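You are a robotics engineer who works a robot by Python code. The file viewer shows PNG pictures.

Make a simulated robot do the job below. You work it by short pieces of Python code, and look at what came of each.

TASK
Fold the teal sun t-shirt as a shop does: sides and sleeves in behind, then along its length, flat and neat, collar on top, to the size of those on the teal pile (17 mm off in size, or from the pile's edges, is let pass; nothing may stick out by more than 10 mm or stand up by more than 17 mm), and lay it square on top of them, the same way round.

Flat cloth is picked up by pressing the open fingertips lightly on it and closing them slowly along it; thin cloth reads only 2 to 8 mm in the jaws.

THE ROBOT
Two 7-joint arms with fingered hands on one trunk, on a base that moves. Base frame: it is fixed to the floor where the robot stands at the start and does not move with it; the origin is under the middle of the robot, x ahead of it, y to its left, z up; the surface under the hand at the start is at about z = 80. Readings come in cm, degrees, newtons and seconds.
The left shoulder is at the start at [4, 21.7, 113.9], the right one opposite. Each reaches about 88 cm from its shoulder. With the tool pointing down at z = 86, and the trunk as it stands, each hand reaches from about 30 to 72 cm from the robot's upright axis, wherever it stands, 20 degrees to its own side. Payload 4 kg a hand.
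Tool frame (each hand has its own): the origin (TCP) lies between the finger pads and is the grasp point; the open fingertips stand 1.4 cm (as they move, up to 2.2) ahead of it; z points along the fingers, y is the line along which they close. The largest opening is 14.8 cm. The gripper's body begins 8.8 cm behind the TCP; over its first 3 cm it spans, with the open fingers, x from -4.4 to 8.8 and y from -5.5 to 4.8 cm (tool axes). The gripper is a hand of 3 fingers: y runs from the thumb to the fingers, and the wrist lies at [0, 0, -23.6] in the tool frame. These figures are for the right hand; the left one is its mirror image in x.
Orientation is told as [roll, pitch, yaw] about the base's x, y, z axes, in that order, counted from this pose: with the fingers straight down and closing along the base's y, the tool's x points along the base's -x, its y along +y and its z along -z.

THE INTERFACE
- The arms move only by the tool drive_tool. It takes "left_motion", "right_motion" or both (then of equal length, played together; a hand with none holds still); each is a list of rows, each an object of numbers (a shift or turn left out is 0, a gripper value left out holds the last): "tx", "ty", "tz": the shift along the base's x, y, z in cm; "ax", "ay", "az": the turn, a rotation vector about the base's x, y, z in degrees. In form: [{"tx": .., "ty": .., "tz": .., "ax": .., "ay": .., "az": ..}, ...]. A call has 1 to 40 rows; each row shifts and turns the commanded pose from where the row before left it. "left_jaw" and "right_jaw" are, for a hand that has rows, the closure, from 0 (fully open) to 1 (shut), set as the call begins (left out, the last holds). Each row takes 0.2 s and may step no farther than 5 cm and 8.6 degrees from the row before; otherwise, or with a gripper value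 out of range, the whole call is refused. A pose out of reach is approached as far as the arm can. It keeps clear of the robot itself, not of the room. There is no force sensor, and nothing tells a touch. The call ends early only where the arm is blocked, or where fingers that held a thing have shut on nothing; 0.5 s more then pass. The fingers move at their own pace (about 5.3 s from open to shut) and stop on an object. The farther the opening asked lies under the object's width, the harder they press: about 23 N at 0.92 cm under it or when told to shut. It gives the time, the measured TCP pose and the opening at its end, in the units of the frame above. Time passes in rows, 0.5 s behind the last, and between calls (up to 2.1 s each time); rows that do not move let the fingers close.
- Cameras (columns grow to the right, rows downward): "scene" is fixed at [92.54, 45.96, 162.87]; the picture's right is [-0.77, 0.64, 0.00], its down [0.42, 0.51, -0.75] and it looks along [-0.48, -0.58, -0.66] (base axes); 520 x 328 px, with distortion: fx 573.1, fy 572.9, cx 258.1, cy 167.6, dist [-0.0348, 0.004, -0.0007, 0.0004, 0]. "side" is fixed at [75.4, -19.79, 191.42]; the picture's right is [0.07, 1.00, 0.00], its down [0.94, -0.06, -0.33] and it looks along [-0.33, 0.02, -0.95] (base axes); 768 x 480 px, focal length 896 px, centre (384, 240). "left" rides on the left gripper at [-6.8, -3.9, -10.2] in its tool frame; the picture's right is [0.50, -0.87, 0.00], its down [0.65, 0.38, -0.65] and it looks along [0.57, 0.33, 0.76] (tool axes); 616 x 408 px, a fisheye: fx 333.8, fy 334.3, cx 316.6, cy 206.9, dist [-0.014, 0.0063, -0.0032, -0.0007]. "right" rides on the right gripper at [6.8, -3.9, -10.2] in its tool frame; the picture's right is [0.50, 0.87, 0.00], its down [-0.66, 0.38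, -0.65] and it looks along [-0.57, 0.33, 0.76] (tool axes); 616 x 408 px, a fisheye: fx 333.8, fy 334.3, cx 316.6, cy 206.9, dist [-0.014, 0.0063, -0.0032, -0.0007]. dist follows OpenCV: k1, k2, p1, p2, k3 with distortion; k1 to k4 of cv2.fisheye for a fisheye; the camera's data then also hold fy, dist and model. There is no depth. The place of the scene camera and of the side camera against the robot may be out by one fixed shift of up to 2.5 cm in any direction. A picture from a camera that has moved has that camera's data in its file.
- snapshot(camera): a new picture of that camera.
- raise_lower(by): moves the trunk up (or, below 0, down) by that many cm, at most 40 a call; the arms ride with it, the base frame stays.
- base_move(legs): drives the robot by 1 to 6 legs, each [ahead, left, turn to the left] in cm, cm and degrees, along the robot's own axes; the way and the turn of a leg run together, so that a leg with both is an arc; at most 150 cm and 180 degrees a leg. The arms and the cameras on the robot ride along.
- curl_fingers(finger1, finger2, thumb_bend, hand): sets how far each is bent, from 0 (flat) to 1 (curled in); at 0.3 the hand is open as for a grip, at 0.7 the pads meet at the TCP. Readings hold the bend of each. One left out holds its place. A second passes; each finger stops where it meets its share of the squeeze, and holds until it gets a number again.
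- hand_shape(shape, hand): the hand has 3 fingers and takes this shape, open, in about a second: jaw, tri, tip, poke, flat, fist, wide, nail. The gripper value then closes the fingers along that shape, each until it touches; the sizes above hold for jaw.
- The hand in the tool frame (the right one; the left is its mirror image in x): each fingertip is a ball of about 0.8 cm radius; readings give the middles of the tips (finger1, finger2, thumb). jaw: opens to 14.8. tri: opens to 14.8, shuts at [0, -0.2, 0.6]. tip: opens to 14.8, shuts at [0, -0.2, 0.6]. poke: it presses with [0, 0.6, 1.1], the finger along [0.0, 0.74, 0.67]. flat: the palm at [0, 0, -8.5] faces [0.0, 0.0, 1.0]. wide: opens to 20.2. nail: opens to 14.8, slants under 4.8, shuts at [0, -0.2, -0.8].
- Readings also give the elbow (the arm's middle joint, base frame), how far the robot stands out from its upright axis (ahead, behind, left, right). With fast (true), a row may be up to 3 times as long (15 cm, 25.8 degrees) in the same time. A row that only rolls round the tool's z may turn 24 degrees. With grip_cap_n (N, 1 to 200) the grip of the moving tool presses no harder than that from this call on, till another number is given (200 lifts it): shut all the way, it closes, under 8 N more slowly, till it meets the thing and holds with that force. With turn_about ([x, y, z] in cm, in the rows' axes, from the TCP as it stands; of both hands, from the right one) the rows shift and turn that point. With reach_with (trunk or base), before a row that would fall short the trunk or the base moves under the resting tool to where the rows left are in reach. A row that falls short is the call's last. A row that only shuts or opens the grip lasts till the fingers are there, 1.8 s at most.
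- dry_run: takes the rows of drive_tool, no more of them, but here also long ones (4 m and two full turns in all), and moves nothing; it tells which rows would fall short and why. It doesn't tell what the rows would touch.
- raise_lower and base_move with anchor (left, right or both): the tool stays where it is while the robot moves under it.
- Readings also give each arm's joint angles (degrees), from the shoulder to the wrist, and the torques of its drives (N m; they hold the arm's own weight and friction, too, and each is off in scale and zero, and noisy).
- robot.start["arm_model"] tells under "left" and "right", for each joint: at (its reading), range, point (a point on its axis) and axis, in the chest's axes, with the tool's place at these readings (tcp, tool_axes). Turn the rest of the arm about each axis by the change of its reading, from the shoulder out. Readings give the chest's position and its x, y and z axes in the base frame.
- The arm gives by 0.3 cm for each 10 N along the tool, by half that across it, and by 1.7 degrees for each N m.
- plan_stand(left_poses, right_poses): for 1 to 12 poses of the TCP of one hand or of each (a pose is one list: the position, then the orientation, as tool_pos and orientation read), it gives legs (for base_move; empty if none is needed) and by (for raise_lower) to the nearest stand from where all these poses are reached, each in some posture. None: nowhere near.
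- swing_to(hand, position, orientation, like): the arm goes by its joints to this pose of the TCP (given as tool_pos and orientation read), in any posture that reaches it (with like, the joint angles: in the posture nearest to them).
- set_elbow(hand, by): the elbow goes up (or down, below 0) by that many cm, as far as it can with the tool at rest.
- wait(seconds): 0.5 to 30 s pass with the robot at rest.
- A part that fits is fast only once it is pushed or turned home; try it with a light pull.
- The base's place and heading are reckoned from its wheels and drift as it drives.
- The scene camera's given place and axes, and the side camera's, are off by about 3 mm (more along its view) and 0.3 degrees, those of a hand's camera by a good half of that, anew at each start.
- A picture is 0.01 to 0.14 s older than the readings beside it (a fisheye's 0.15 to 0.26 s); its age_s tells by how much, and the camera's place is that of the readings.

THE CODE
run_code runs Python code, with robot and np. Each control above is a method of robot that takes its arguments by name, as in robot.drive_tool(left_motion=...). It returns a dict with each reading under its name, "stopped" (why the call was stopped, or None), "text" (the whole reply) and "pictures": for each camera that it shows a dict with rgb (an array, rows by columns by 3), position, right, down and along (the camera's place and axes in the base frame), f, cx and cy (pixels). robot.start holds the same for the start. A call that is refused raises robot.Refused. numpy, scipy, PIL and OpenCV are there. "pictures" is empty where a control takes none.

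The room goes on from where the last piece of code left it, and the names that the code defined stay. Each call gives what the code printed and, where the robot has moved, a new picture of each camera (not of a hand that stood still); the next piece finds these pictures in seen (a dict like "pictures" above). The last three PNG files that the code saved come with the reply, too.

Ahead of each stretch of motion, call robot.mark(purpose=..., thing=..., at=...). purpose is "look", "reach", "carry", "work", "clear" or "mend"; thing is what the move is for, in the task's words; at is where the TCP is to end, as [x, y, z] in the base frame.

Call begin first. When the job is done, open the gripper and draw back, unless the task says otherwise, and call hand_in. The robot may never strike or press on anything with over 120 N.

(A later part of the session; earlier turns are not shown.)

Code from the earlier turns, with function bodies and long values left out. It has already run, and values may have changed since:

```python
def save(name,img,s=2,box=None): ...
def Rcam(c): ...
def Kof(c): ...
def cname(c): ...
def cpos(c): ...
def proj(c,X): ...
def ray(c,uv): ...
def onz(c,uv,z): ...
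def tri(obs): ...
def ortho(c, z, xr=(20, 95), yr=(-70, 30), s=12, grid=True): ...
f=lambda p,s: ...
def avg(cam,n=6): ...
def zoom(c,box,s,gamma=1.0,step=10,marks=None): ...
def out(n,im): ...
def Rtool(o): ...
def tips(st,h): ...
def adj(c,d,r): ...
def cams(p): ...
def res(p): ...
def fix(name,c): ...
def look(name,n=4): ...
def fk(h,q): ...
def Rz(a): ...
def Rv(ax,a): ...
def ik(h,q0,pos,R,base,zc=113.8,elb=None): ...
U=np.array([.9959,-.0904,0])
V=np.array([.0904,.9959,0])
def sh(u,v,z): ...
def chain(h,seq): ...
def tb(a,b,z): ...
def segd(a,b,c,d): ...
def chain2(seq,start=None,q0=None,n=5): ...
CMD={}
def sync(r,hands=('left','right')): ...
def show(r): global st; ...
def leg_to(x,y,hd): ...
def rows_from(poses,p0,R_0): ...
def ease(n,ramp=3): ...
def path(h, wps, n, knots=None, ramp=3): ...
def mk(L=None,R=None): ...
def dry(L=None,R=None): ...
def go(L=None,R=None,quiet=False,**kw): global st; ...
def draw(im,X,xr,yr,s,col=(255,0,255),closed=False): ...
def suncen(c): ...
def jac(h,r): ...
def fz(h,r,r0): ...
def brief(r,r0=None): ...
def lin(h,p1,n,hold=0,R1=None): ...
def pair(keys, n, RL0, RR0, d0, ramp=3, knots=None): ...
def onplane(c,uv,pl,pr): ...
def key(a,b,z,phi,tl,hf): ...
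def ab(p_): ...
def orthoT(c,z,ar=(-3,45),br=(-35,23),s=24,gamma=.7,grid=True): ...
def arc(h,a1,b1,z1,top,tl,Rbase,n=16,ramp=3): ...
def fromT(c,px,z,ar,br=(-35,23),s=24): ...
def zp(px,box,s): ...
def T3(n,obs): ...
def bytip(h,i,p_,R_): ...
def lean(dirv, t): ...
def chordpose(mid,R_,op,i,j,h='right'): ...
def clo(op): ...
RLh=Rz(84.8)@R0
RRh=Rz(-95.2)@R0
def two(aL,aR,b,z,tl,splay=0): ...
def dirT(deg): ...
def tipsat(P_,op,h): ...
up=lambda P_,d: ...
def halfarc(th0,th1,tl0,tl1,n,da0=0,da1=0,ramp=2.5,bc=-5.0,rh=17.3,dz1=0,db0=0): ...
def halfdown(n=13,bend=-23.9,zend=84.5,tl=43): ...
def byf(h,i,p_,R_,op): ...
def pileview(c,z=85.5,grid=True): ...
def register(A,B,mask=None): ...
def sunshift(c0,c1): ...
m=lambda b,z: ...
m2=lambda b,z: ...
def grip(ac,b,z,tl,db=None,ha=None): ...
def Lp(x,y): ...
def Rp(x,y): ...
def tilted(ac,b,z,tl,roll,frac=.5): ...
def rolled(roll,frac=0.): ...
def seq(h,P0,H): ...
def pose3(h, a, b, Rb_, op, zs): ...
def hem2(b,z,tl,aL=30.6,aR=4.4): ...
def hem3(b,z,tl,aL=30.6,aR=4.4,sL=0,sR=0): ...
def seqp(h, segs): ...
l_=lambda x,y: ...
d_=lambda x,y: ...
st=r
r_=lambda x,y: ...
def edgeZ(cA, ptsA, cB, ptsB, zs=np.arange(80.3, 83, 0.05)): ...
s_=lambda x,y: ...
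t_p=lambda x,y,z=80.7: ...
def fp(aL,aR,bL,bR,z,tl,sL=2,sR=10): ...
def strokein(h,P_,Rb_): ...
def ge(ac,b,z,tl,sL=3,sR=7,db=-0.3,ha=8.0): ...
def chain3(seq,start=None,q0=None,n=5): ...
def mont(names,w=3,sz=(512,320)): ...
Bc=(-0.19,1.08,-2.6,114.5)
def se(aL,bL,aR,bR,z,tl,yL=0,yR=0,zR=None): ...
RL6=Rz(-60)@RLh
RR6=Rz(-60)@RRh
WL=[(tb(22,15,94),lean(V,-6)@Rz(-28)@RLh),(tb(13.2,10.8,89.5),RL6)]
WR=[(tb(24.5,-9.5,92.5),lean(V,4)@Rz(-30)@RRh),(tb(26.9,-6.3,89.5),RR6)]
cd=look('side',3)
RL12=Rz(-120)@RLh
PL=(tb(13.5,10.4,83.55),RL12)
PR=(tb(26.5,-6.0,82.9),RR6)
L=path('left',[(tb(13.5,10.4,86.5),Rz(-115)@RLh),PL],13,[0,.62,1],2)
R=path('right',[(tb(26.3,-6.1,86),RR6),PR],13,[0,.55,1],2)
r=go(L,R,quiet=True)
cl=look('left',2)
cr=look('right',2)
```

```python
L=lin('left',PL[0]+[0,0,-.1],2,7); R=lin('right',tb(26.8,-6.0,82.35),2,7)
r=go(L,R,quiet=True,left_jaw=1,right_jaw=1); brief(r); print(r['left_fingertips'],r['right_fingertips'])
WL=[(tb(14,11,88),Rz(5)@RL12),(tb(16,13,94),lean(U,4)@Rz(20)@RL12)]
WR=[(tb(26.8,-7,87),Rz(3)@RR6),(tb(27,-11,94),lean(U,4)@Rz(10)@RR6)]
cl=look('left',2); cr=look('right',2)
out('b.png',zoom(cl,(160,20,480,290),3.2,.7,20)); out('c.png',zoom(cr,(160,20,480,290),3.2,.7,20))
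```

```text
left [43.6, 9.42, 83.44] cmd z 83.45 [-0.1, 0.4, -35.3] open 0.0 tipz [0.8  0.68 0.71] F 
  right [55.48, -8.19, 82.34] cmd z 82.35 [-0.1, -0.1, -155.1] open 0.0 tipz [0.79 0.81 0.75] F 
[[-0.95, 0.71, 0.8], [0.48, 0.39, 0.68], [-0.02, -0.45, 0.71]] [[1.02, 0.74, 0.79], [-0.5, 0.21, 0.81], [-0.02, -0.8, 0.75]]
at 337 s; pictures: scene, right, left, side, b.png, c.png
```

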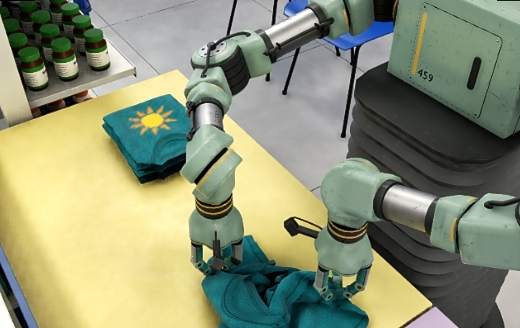

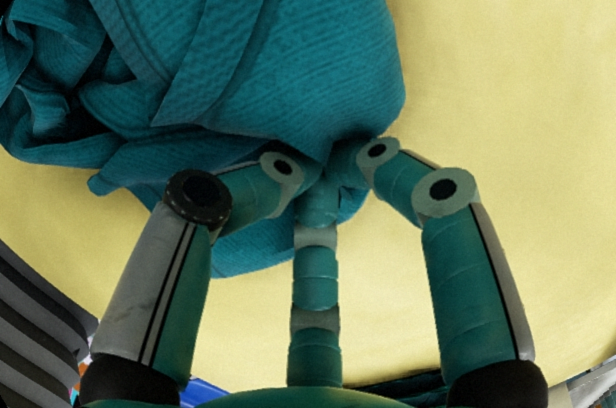

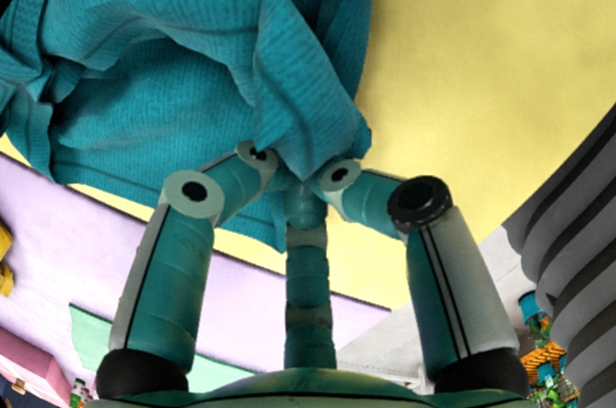

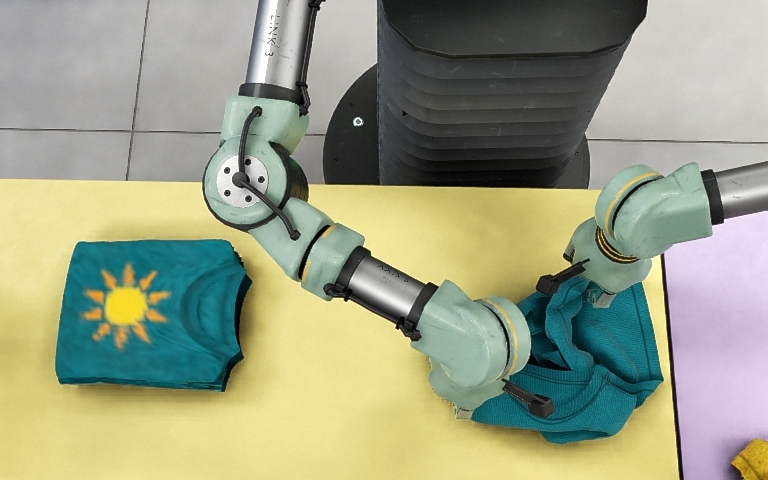

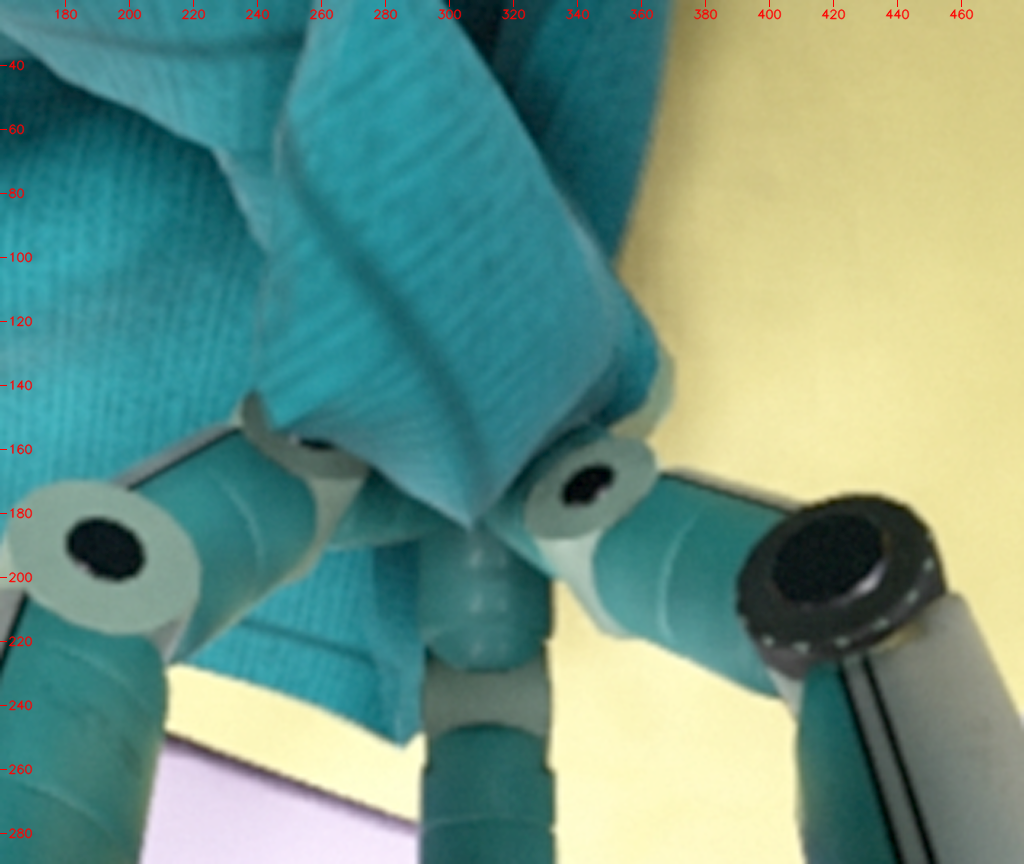

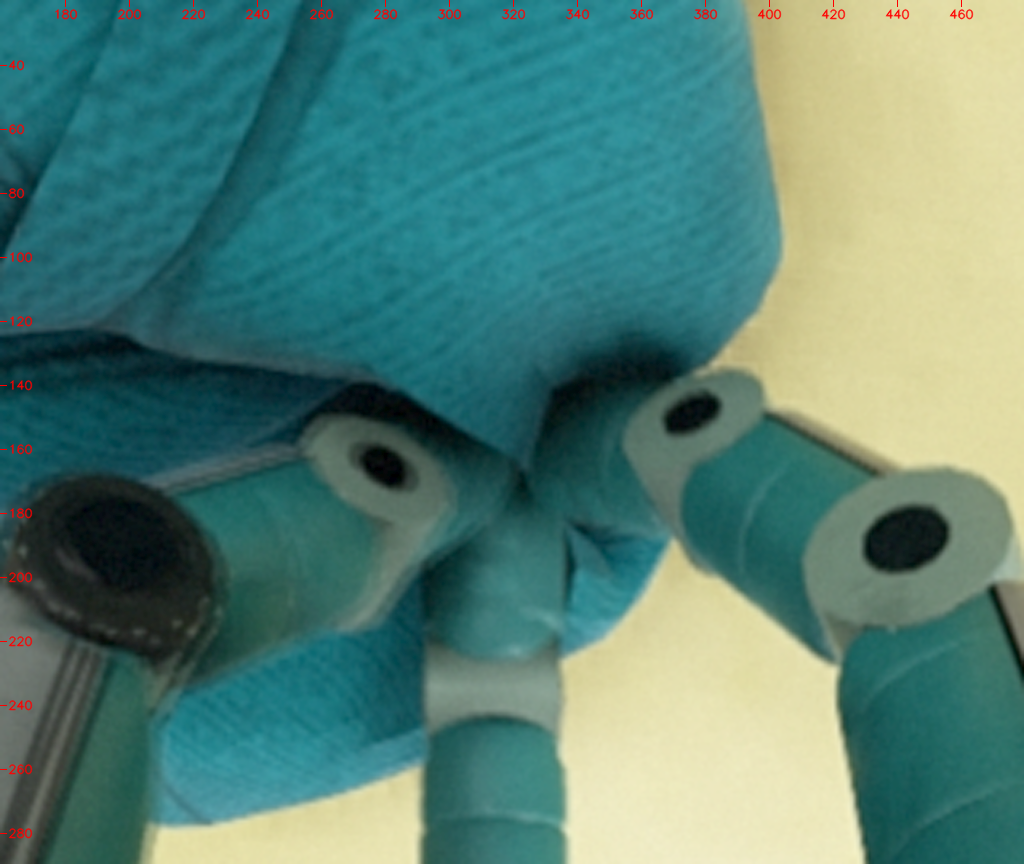

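```python
WL=[(tb(14.5,11,89),Rz(8)@RL12),(tb(21,14,99),lean(U,8)@Rz(40)@RL12),(tb(28,15.5,108),lean(U,17)@Rz(70)@RL12)]
WR=[(tb(26.8,-7,88.5),Rz(4)@RR6),(tb(27,-13,99),lean(U,8)@Rz(22)@RR6),(tb(29,-18,108),lean(U,17)@Rz(38)@RR6)]
L=path('left',WL,22,[0,.22,.62,1],3); R=path('right',WR,22,[0,.22,.62,1],3)
print(robot.dry_run(**mk(L,R))['text'][:100])
robot.mark(purpose='mend',thing='teal sun t-shirt: lift it by its side edge to hang it flat',at=[round(float(x),1) for x in R[-1][0]])
r=go(L,R)
cs=look('scene',3); out('a.png',zoom(cs,(60,20,460,328),2.8,.7))
```

```text
every row is in reach
left fingertips at the last pose, as now bent (base frame): [[59.2, 14.1, 107.
t 342.3 stopped None base [-0.19, 1.08, -2.6] chest z 114.23
  left [58.57, 13.1, 107.99] [-10.9, -12.7, 36.0] cmd [ 58.64  12.91 108.  ] open 0.0 bend [0.69, 0.72, 0.7]
    q [115.5, 29.7, -99.6, 90.2, -113.5, 101.2, -24.4] tq [10.81, -2.12, 10.34, -3.31, 0.15, -0.04, -0.24] elb [35.6, 36.8, 128.1]
    tips [[-1.08, 0.11, 0.62], [-0.09, 0.65, 0.4], [-0.03, -0.57, 0.51]] z [107.61 107.51 107.61]
  right [56.6, -20.37, 107.91] [15.5, 6.1, -116.6] cmd [ 56.6  -20.55 108.  ] open 0.0 bend [0.68, 0.7, 0.7]
    q [105.4, 35.1, -83.3, 92.5, -132.0, 119.3, -138.6] tq [16.51, -1.21, 6.12, -0.27, -0.11, -0.21, -0.18] elb [32.4, -40.5, 123.1]
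    tips [[0.78, 0.7, 0.71], [-0.49, 0.27, 0.66], [0.02, -0.55, 0.7]] z [107.5 107.3 107.1]
at 343 s; pictures: scene, right, left, side, a.png
```

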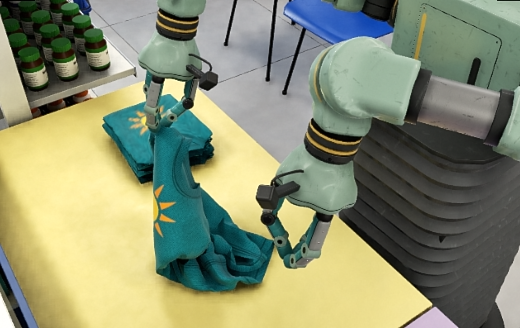

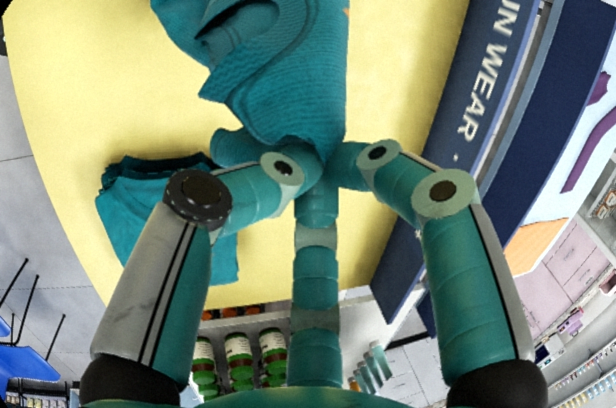

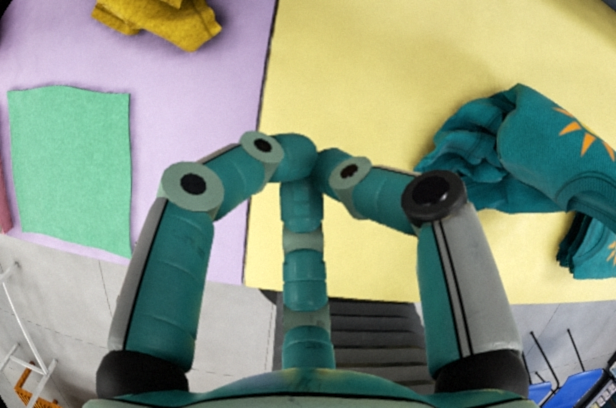

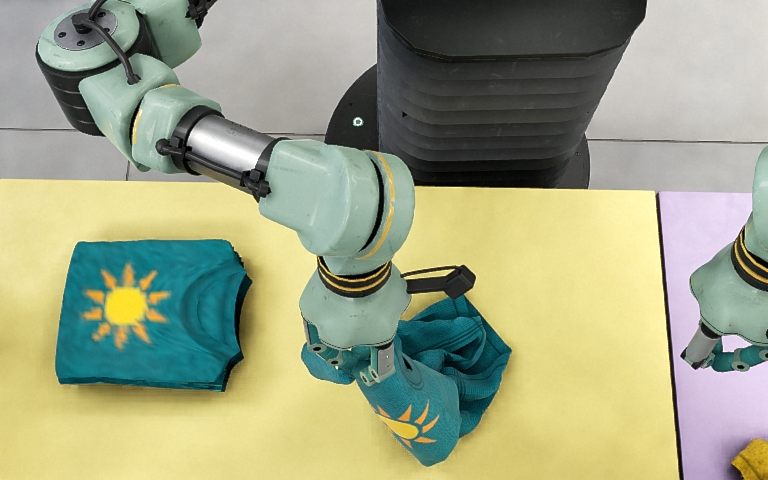

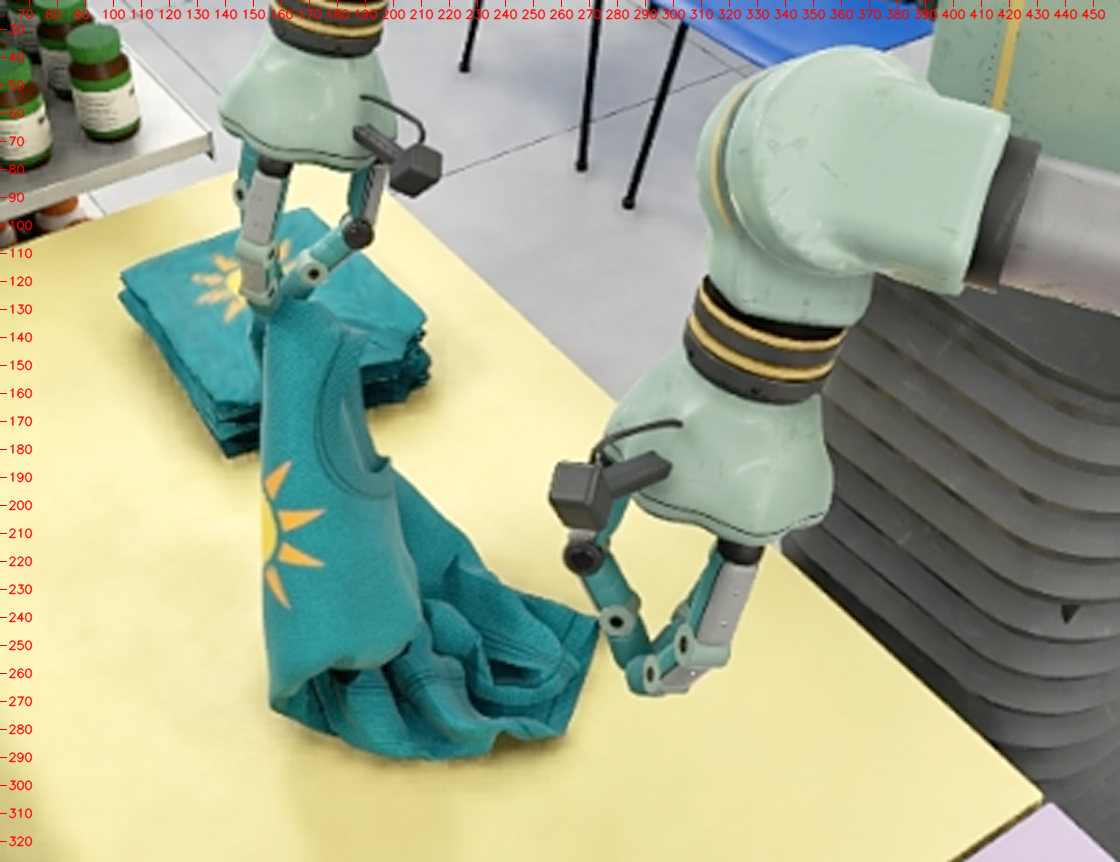

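```python
cd=look('side',4); cs=look('scene',4); cl=look('left',3)
out('a.png',zoom(cd,(380,280,530,470),6,.6)); out('b.png',zoom(cs,(145,170,290,300),8,.6)); out('c.png',zoom(cl,(400,70,616,230),5.5,.6))
```

```text
at 343 s; pictures: a.png, b.png, c.png
```

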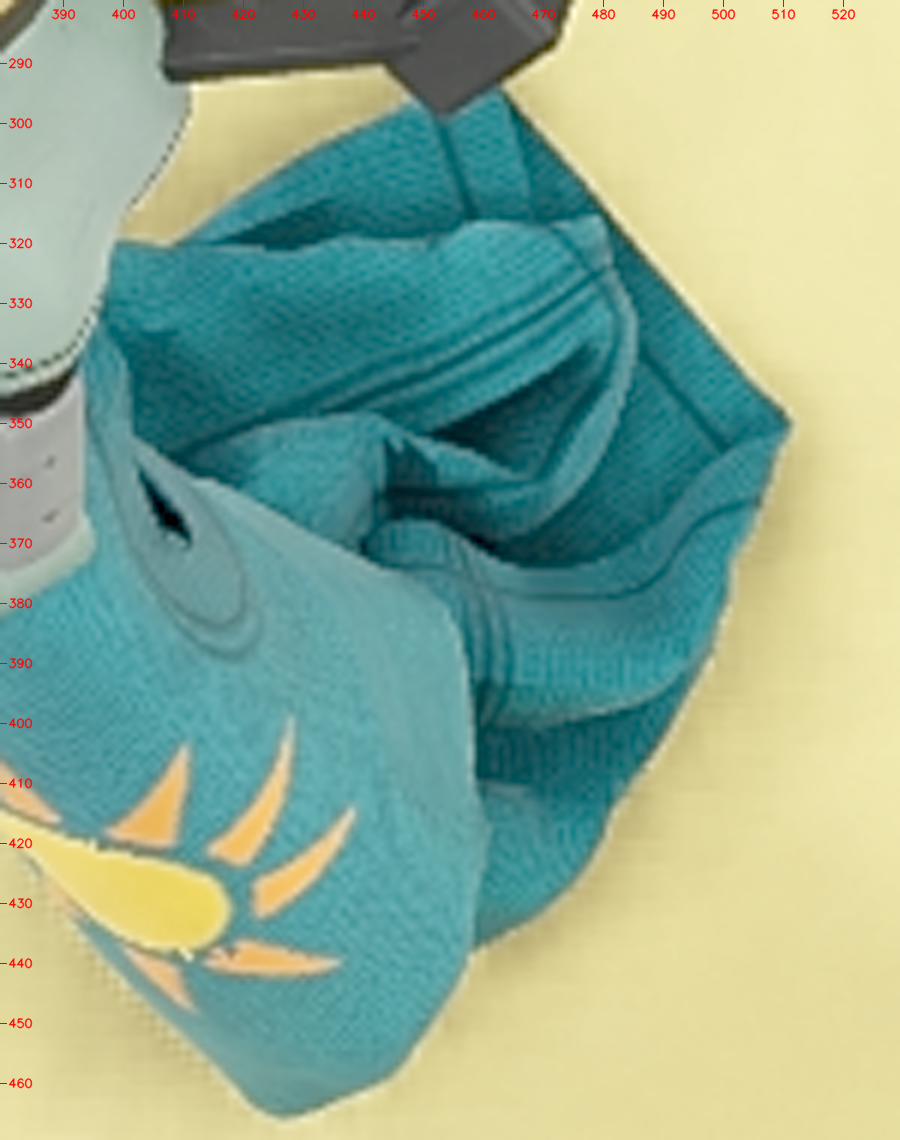

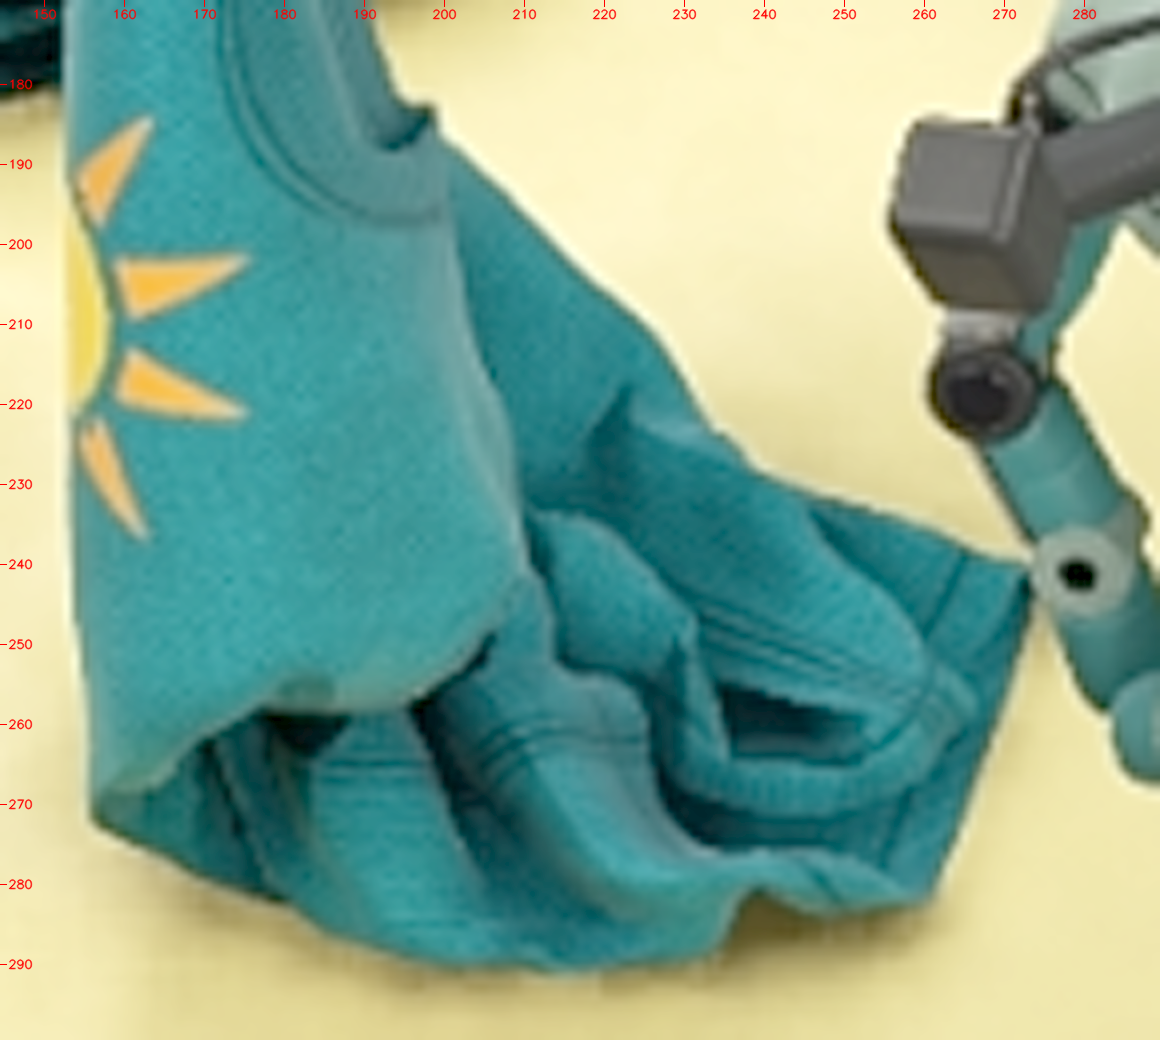

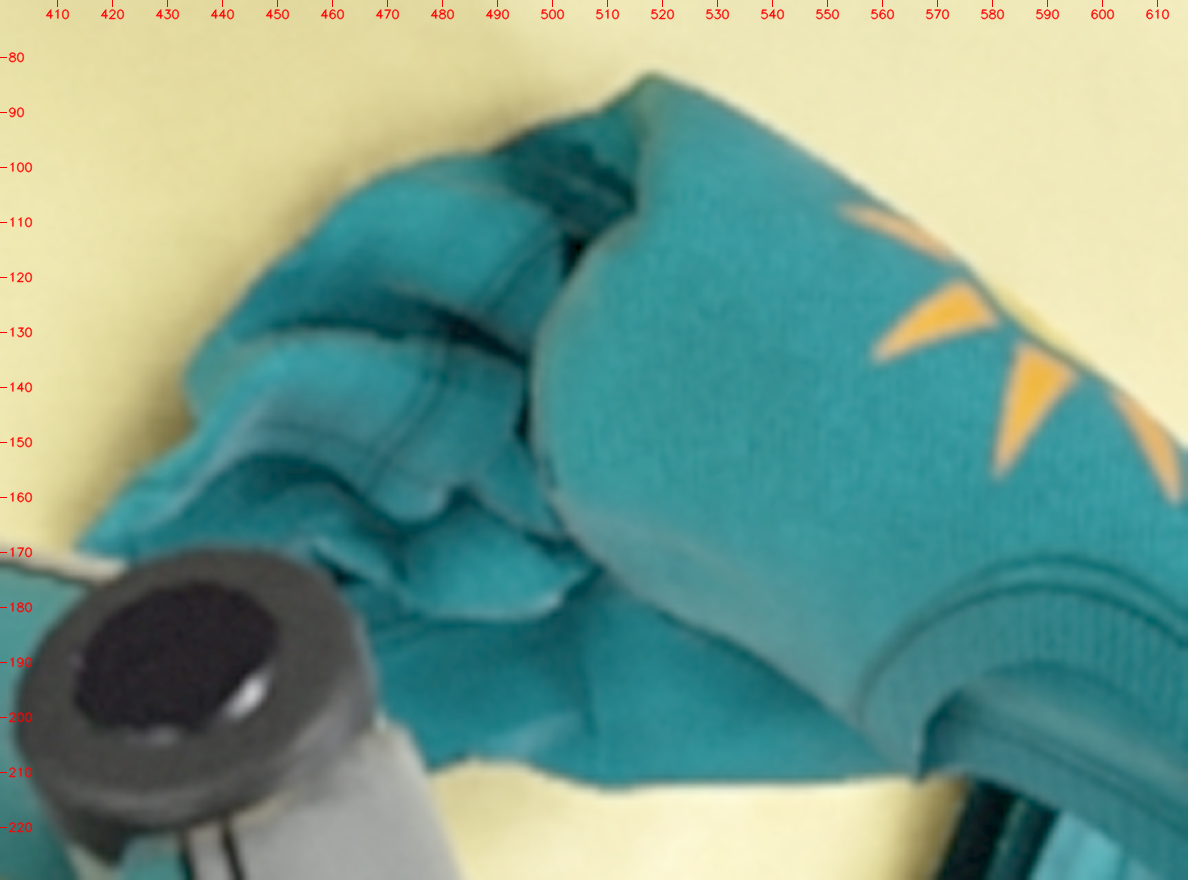

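```python
T3('seam stitch',[(cd,(480.5,324)),(cs,(260.5,257.5))])
T3('seam mid',[(cd,(440,342)),(cs,(234,248))])
T3('hem corner near',[(cd,(463,295)),(cs,(273,241))])
T3('hem corner far',[(cd,(511,350)),(cs,(261,282))])
T3('far seam stitch',[(cd,(458,375)),(cs,(221,261)),(cl,(469,155))])
T3('back hem',[(cd,(469,366)),(cs,(233,268))])
T3('flap top',[(cd,(479,316)),(cs,(266,257))])
im=orthoT(cd,83,(10,36),(-16,4),36,.6); out('a.png',im)
```

```text
seam stitch [19.22 -3.04 81.92] [0.07, 0.07]
seam mid [21.57 -8.1  81.26] [0.16, 0.16]
hem corner near [15.21 -5.12 81.72] [0.16, 0.16]
hem corner far [22.06  0.9  80.99] [0.13, 0.13]
far seam stitch [25.79 -5.95 82.57] [0.02, 0.06, 0.06]
back hem [24.33 -4.43 81.05] [0.01, 0.01]
flap top [17.96 -3.12 81.11] [0.05, 0.05]
at 343 s; pictures: a.png
```

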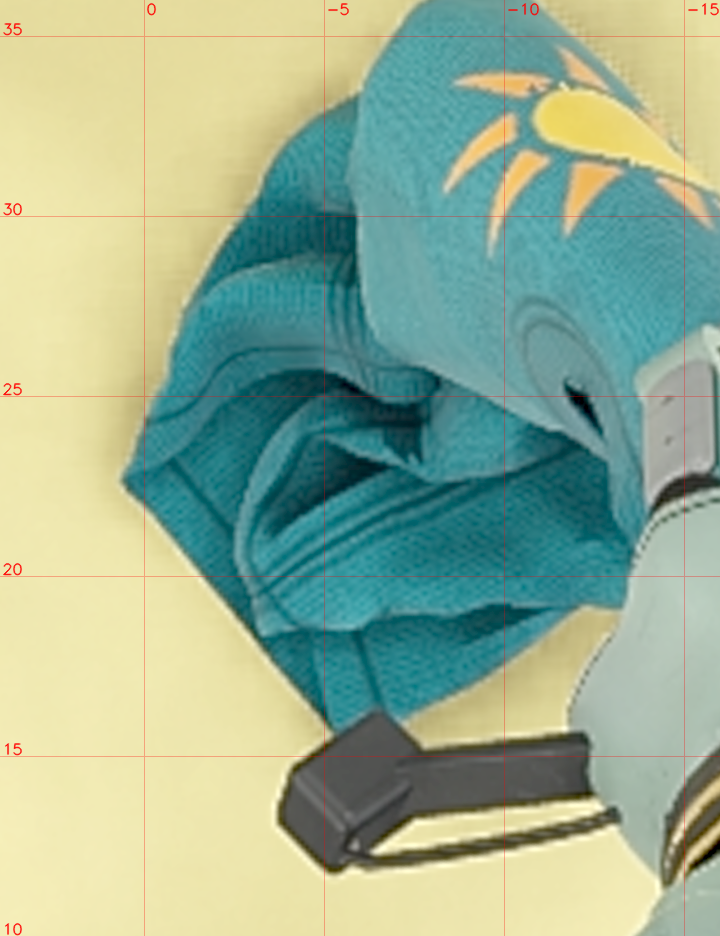

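```python
RL5=Rz(-5)@RLh
WL=[(tb(24,7,99),lean(U,8)@Rz(-28)@RLh),(tb(20.2,-2.8,91),Rz(-8)@RLh),(tb(19.8,-4.2,86.3),RL5)]
L=path('left',WL,18,[0,.36,.74,1],2.5)
print(robot.dry_run(**mk(L))['text'][:100])
chain3([('pin',WL[-1],CMD['right'],Bc)])
robot.mark(purpose='mend',thing='teal sun t-shirt: reach for the near hem seam again',at=[round(float(x),1) for x in L[-1][0]])
r=go(L,None,quiet=True,left_jaw=clo(4.5)); brief(r)
cl=look('left',3)
out('b.png',zoom(cl,(160,20,480,290),3.6,.6,20,marks=[tb(19.22,-3.04,81.92)]))
```

```text
every row is in reach
left fingertips at the last pose, as now bent (base frame): [[48.7, -4.6, 85.7
pin    | l q[  96.    3. -108.   82. -107.   87.   44.] e0.0 elb[ 10.  21. 117.] r53 | r q[ 115.   35. -101.   91. -115.  102. -131.] e0.0 elb[  5. -40. 128.] r50 gap 17
  left [48.58, -5.69, 86.29] cmd z 86.30 [0.1, 0.0, 79.7] open 4.75 tipz [0.48 0.59 0.43] F 
  right [56.65, -20.45, 107.94] cmd z 108.00 [15.5, 6.1, -116.6] open 0.0 tipz [0.71 0.66 0.7 ] F
at 348 s; pictures: scene, left, side, b.png
```

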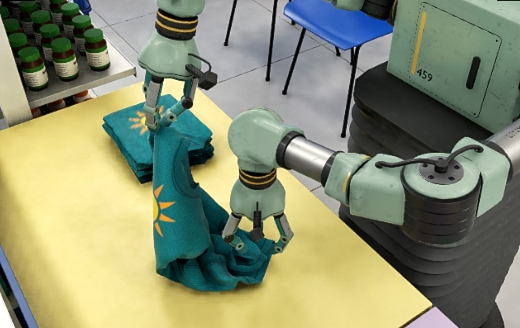

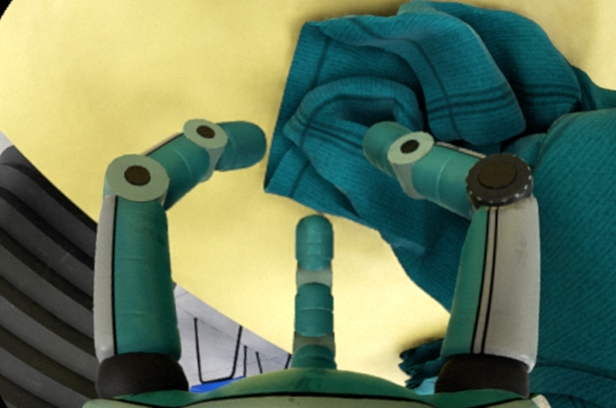

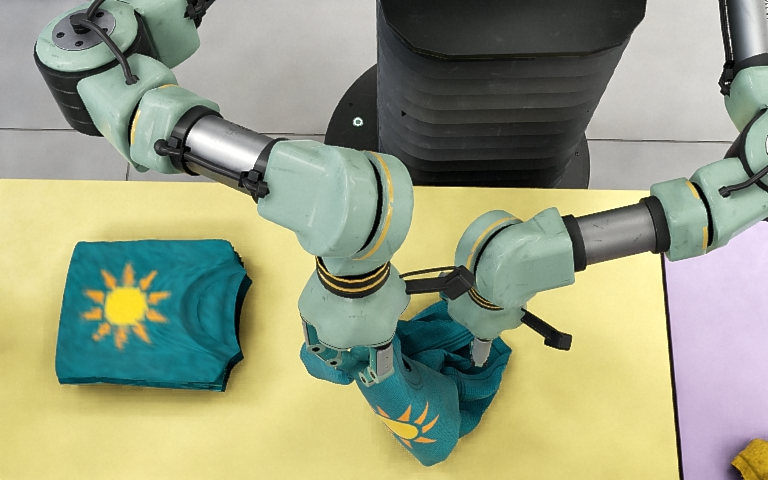

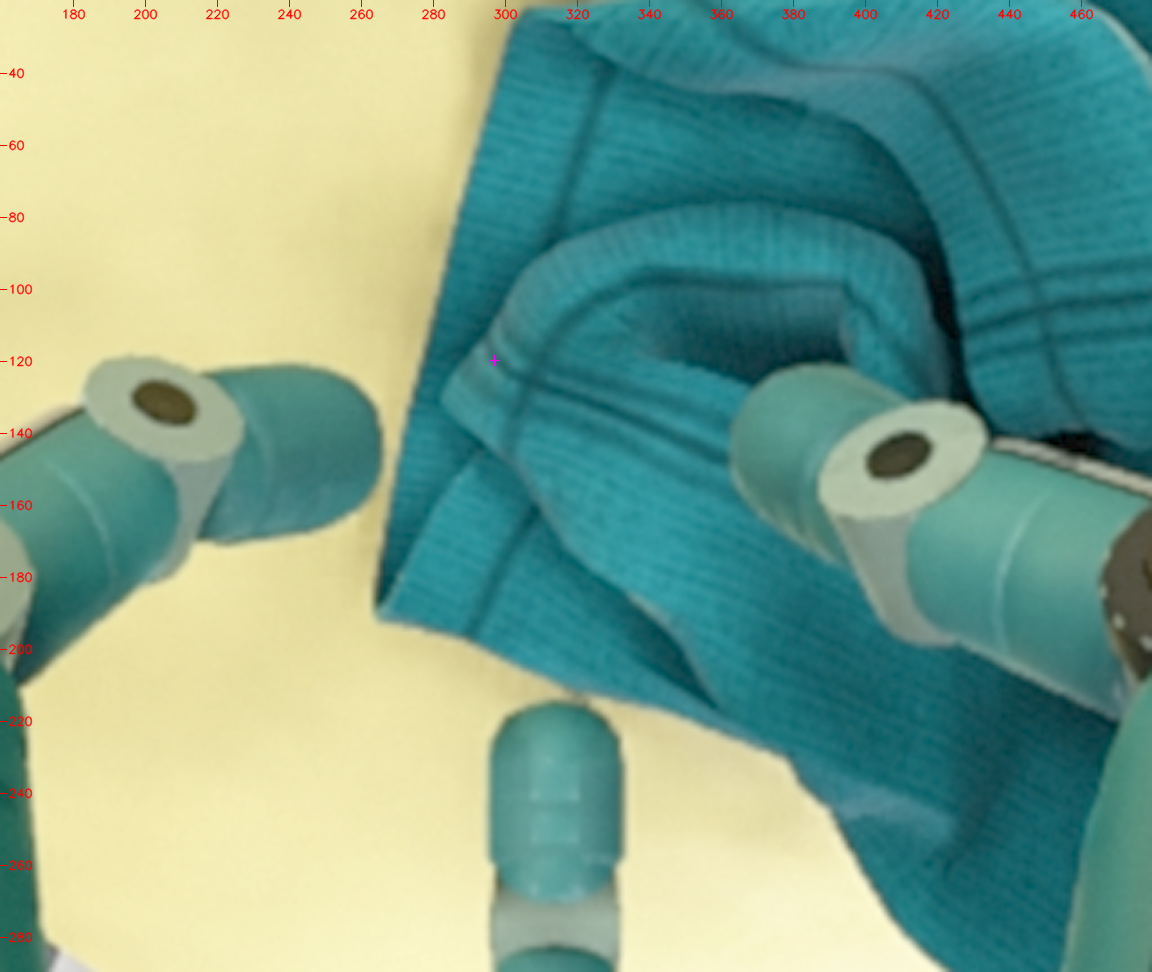

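```python
T3('stitch',[(cd,(480.5,324)),(cl,(308,125))]); T3('corner',[(cd,(479,316)),(cl,(283,130))]); T3('mid',[(cd,(458,334)),(cl,(352,143))])
PL=(tb(19.9,-4.0,82.15),RL5)
L=path('left',[PL],7,None,2)
robot.mark(purpose='mend',thing='teal sun t-shirt: pinch the near hem seam',at=[round(float(x),1) for x in L[-1][0]])
r=go(L,None,quiet=True); brief(r)
cl=look('left',3)
out('b.png',zoom(cl,(160,20,480,290),3.6,.6,20))
```

```text
stitch [19.62 -3.16 82.99] [0.2, 0.2]
corner [18.13 -3.18 81.64] [0.08, 0.08]
mid [20.56 -5.83 81.72] [0.11, 0.11]
  left [48.7, -5.44, 82.09] cmd z 82.15 [0.1, 0.0, 79.7] open 4.1 tipz [0.36 0.31 0.31] F 
  right [56.64, -20.44, 107.94] cmd z 108.00 [15.5, 6.1, -116.6] open 0.0 tipz [0.71 0.66 0.7 ] F
at 350 s; pictures: scene, left, side, b.png
```

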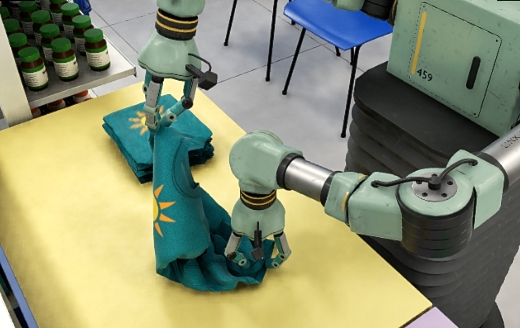

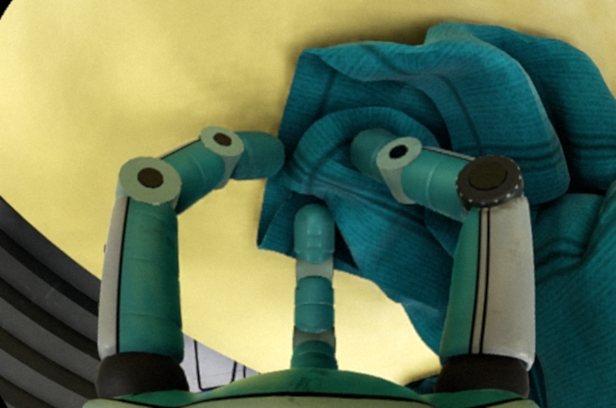

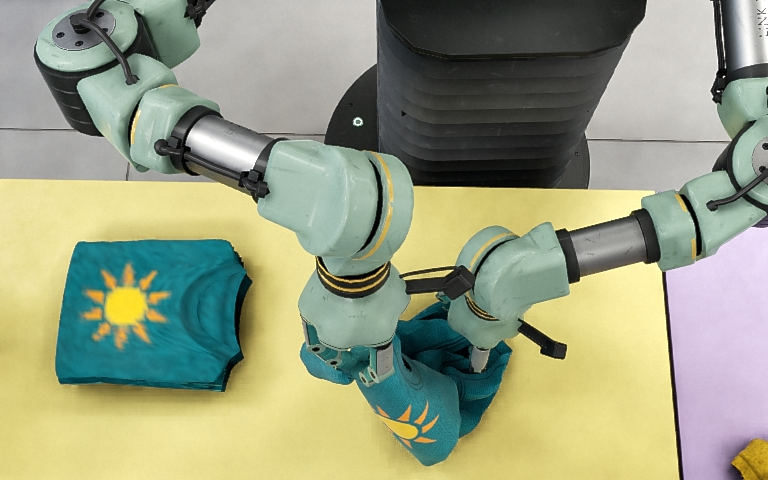

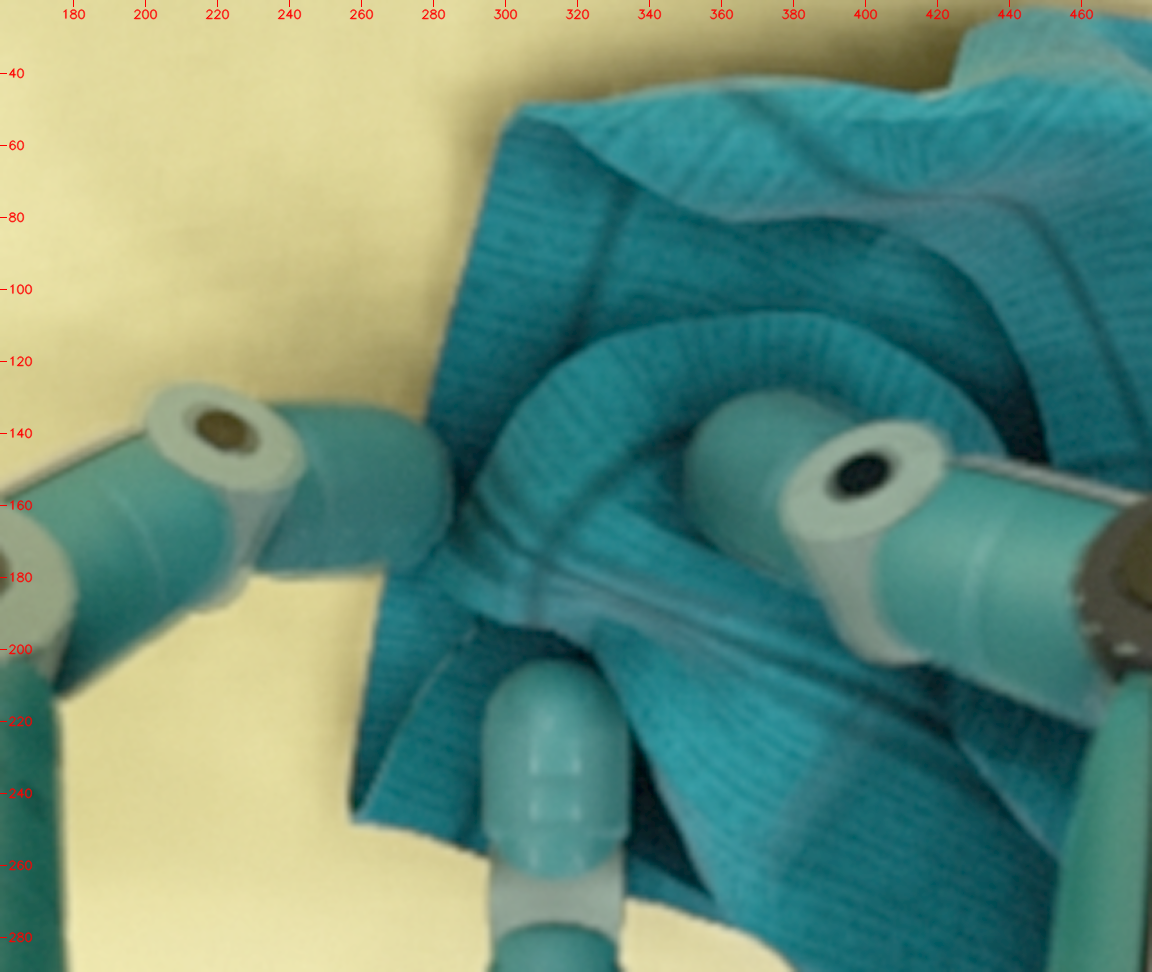

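```python
L=lin('left',PL[0]+[0,0,-.05],2,9)
r=go(L,None,quiet=True,left_jaw=1); print(r['left_fingertips'],r['left_opening'])
L=path('left',[(tb(20.3,-3,87.5),RL5)],8,None,2)
robot.mark(purpose='mend',thing='teal sun t-shirt: lift it by its side edge to hang it flat',at=[round(float(x),1) for x in L[-1][0]])
r=go(L,None,quiet=True); print(r['left_fingertips'],r['left_opening'])
cl=look('left',2); cs=look('scene',3)
out('b.png',zoom(cl,(160,20,480,290),3.2,.6,20)); out('a.png',zoom(cs,(145,170,310,300),7,.6))
```

```text
[[-0.45, 0.41, 0.12], [0.53, 0.37, 0.1], [-0.09, -1.03, 0.31]] 1.69
[[-0.45, 0.41, 0.12], [0.53, 0.37, 0.1], [-0.09, -1.03, 0.31]] 1.69
at 355 s; pictures: scene, left, side, b.png, a.png
```

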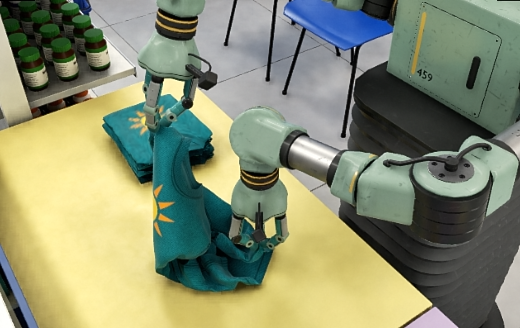

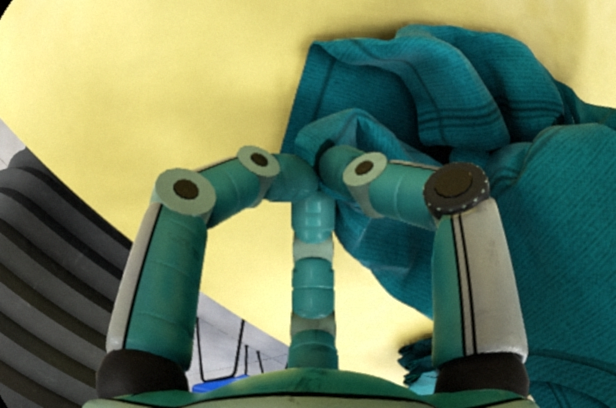

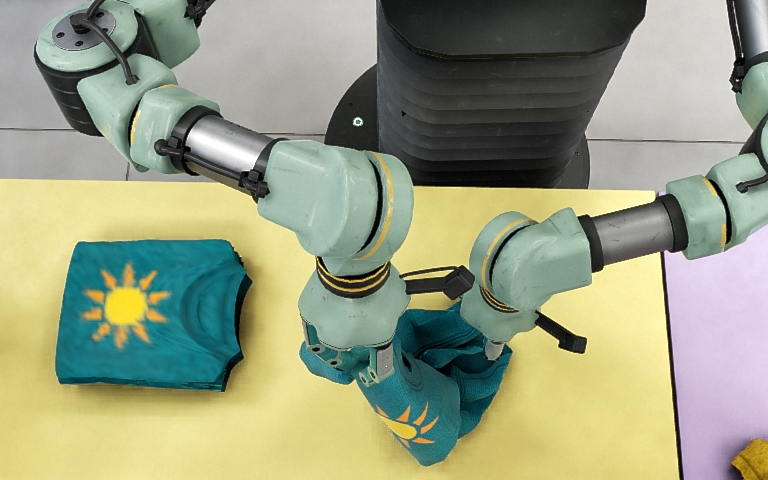

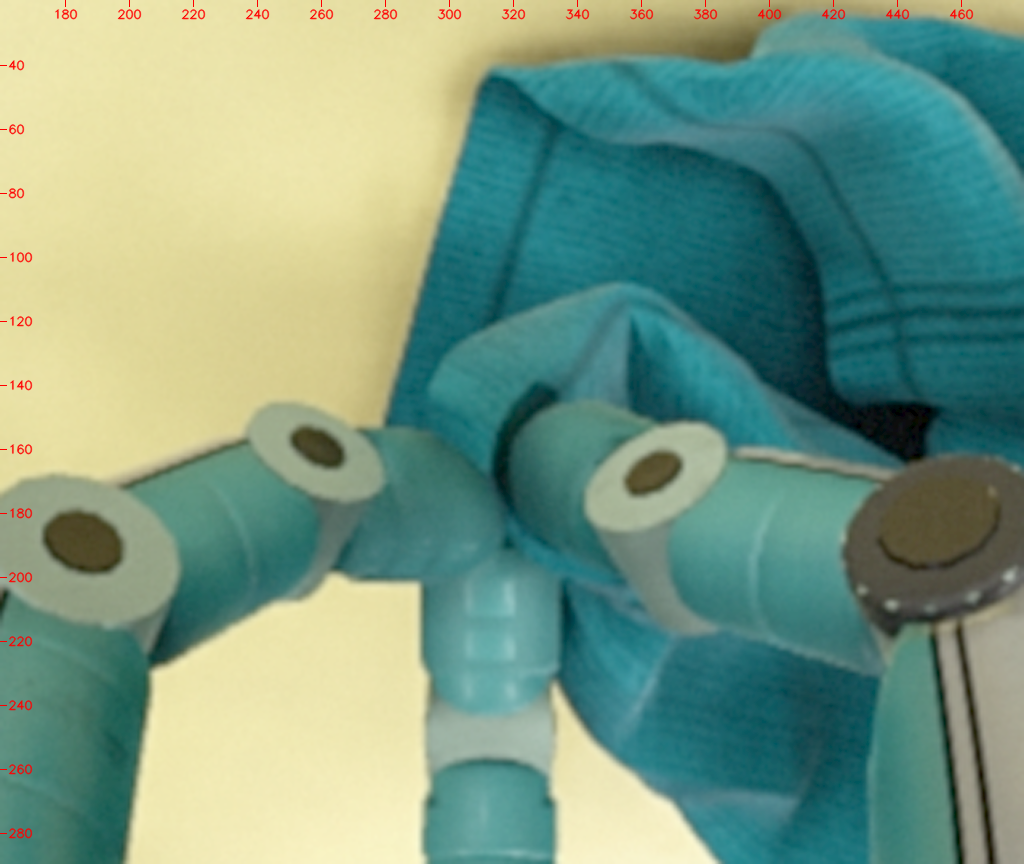

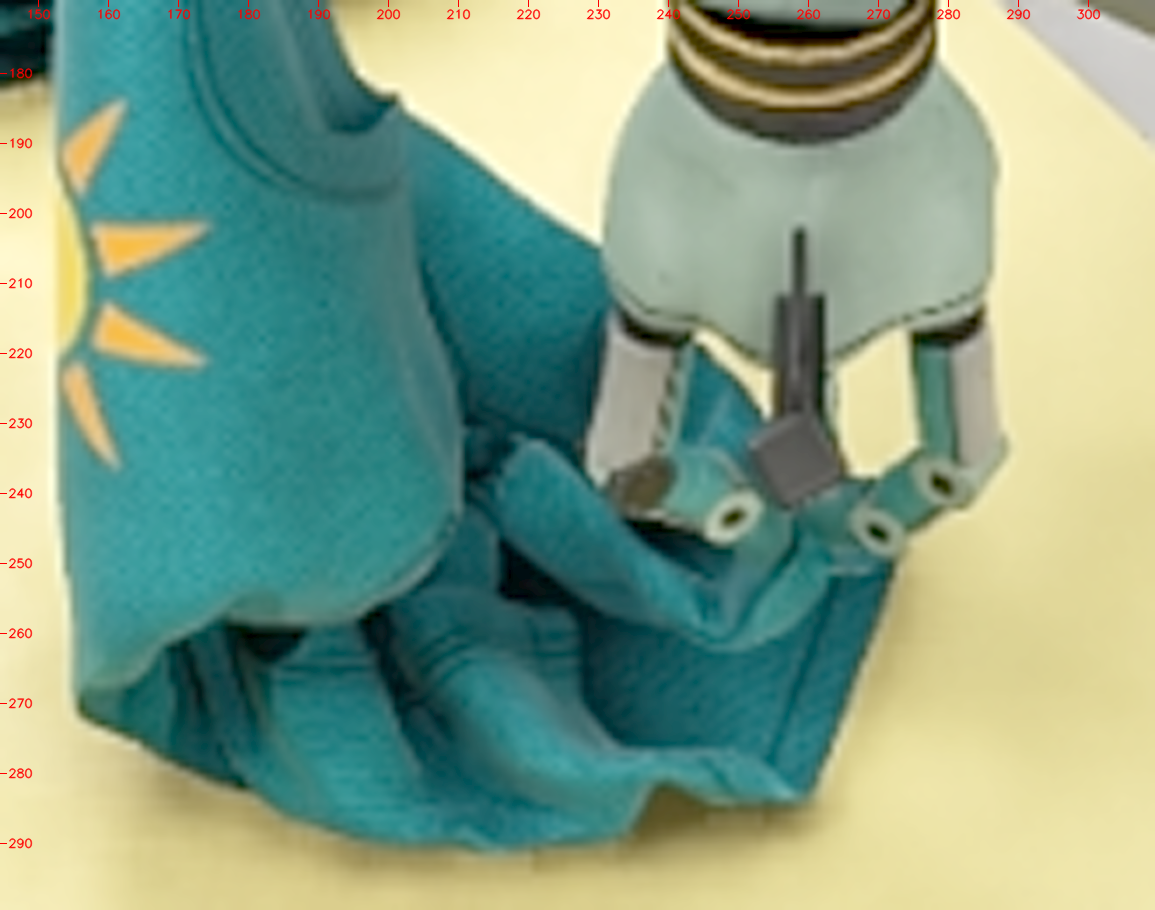

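```python
print(r['left_bend'],r['left_shape'])
WL=[(tb(23,3,99),lean(U,8)@Rz(-12)@RLh),(tb(31,14,112),lean(U,21)@Rz(-25)@RLh)]
WR=[(tb(29.8,-18.3,109.5),lean(U,18)@Rz(39)@RR6),(tb(31,-19,112),lean(U,21)@Rz(40)@RR6)]
L=path('left',WL,20,[0,.45,1],3); R=path('right',WR,20,[0,.45,1],3)
print(robot.dry_run(**mk(L,R))['text'][:100])
robot.mark(purpose='mend',thing='teal sun t-shirt: lift it by its side edge to hang it flat',at=[round(float(x),1) for x in L[-1][0]])
r=go(L,R)
cs=look('scene',3); out('a.png',zoom(cs,(60,20,460,328),2.8,.7))
```

```text
[0.72, 0.72, 0.66] jaw
every row is in reach
left fingertips at the last pose, as now bent (base frame): [[61.4, 12.1, 111.
t 359.4 stopped None base [-0.19, 1.08, -2.6] chest z 114.34
  left [61.45, 11.51, 111.96] [-19.2, -8.7, 61.3] cmd [ 61.49  11.14 112.  ] open 1.68 bend [0.72, 0.72, 0.66]
    q [116.5, 25.9, -96.9, 82.7, -116.2, 102.8, -3.3] tq [11.11, -0.75, 10.52, -3.33, 0.04, -0.25, -0.23] elb [36.1, 34.5, 129.4]
    tips [[-0.46, 0.37, 0.16], [0.62, 0.38, 0.1], [-0.09, -1.03, 0.31]] z [111.76 111.65 112.02]
  right [58.46, -21.54, 111.94] [19.7, 6.9, -114.1] cmd [ 58.51 -21.72 112.  ] open 0.0 bend [0.68, 0.7, 0.7]
    q [108.9, 34.8, -83.1, 88.4, -132.9, 119.0, -144.4] tq [16.51, -1.32, 6.14, -0.49, -0.2, -0.31, -0.22] elb [31.9, -40.3, 125.1]
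    tips [[0.78, 0.7, 0.71], [-0.49, 0.27, 0.66], [0.02, -0.55, 0.7]] z [111.6  111.35 111.1 ]
at 360 s; pictures: scene, right, left, side, a.png
```

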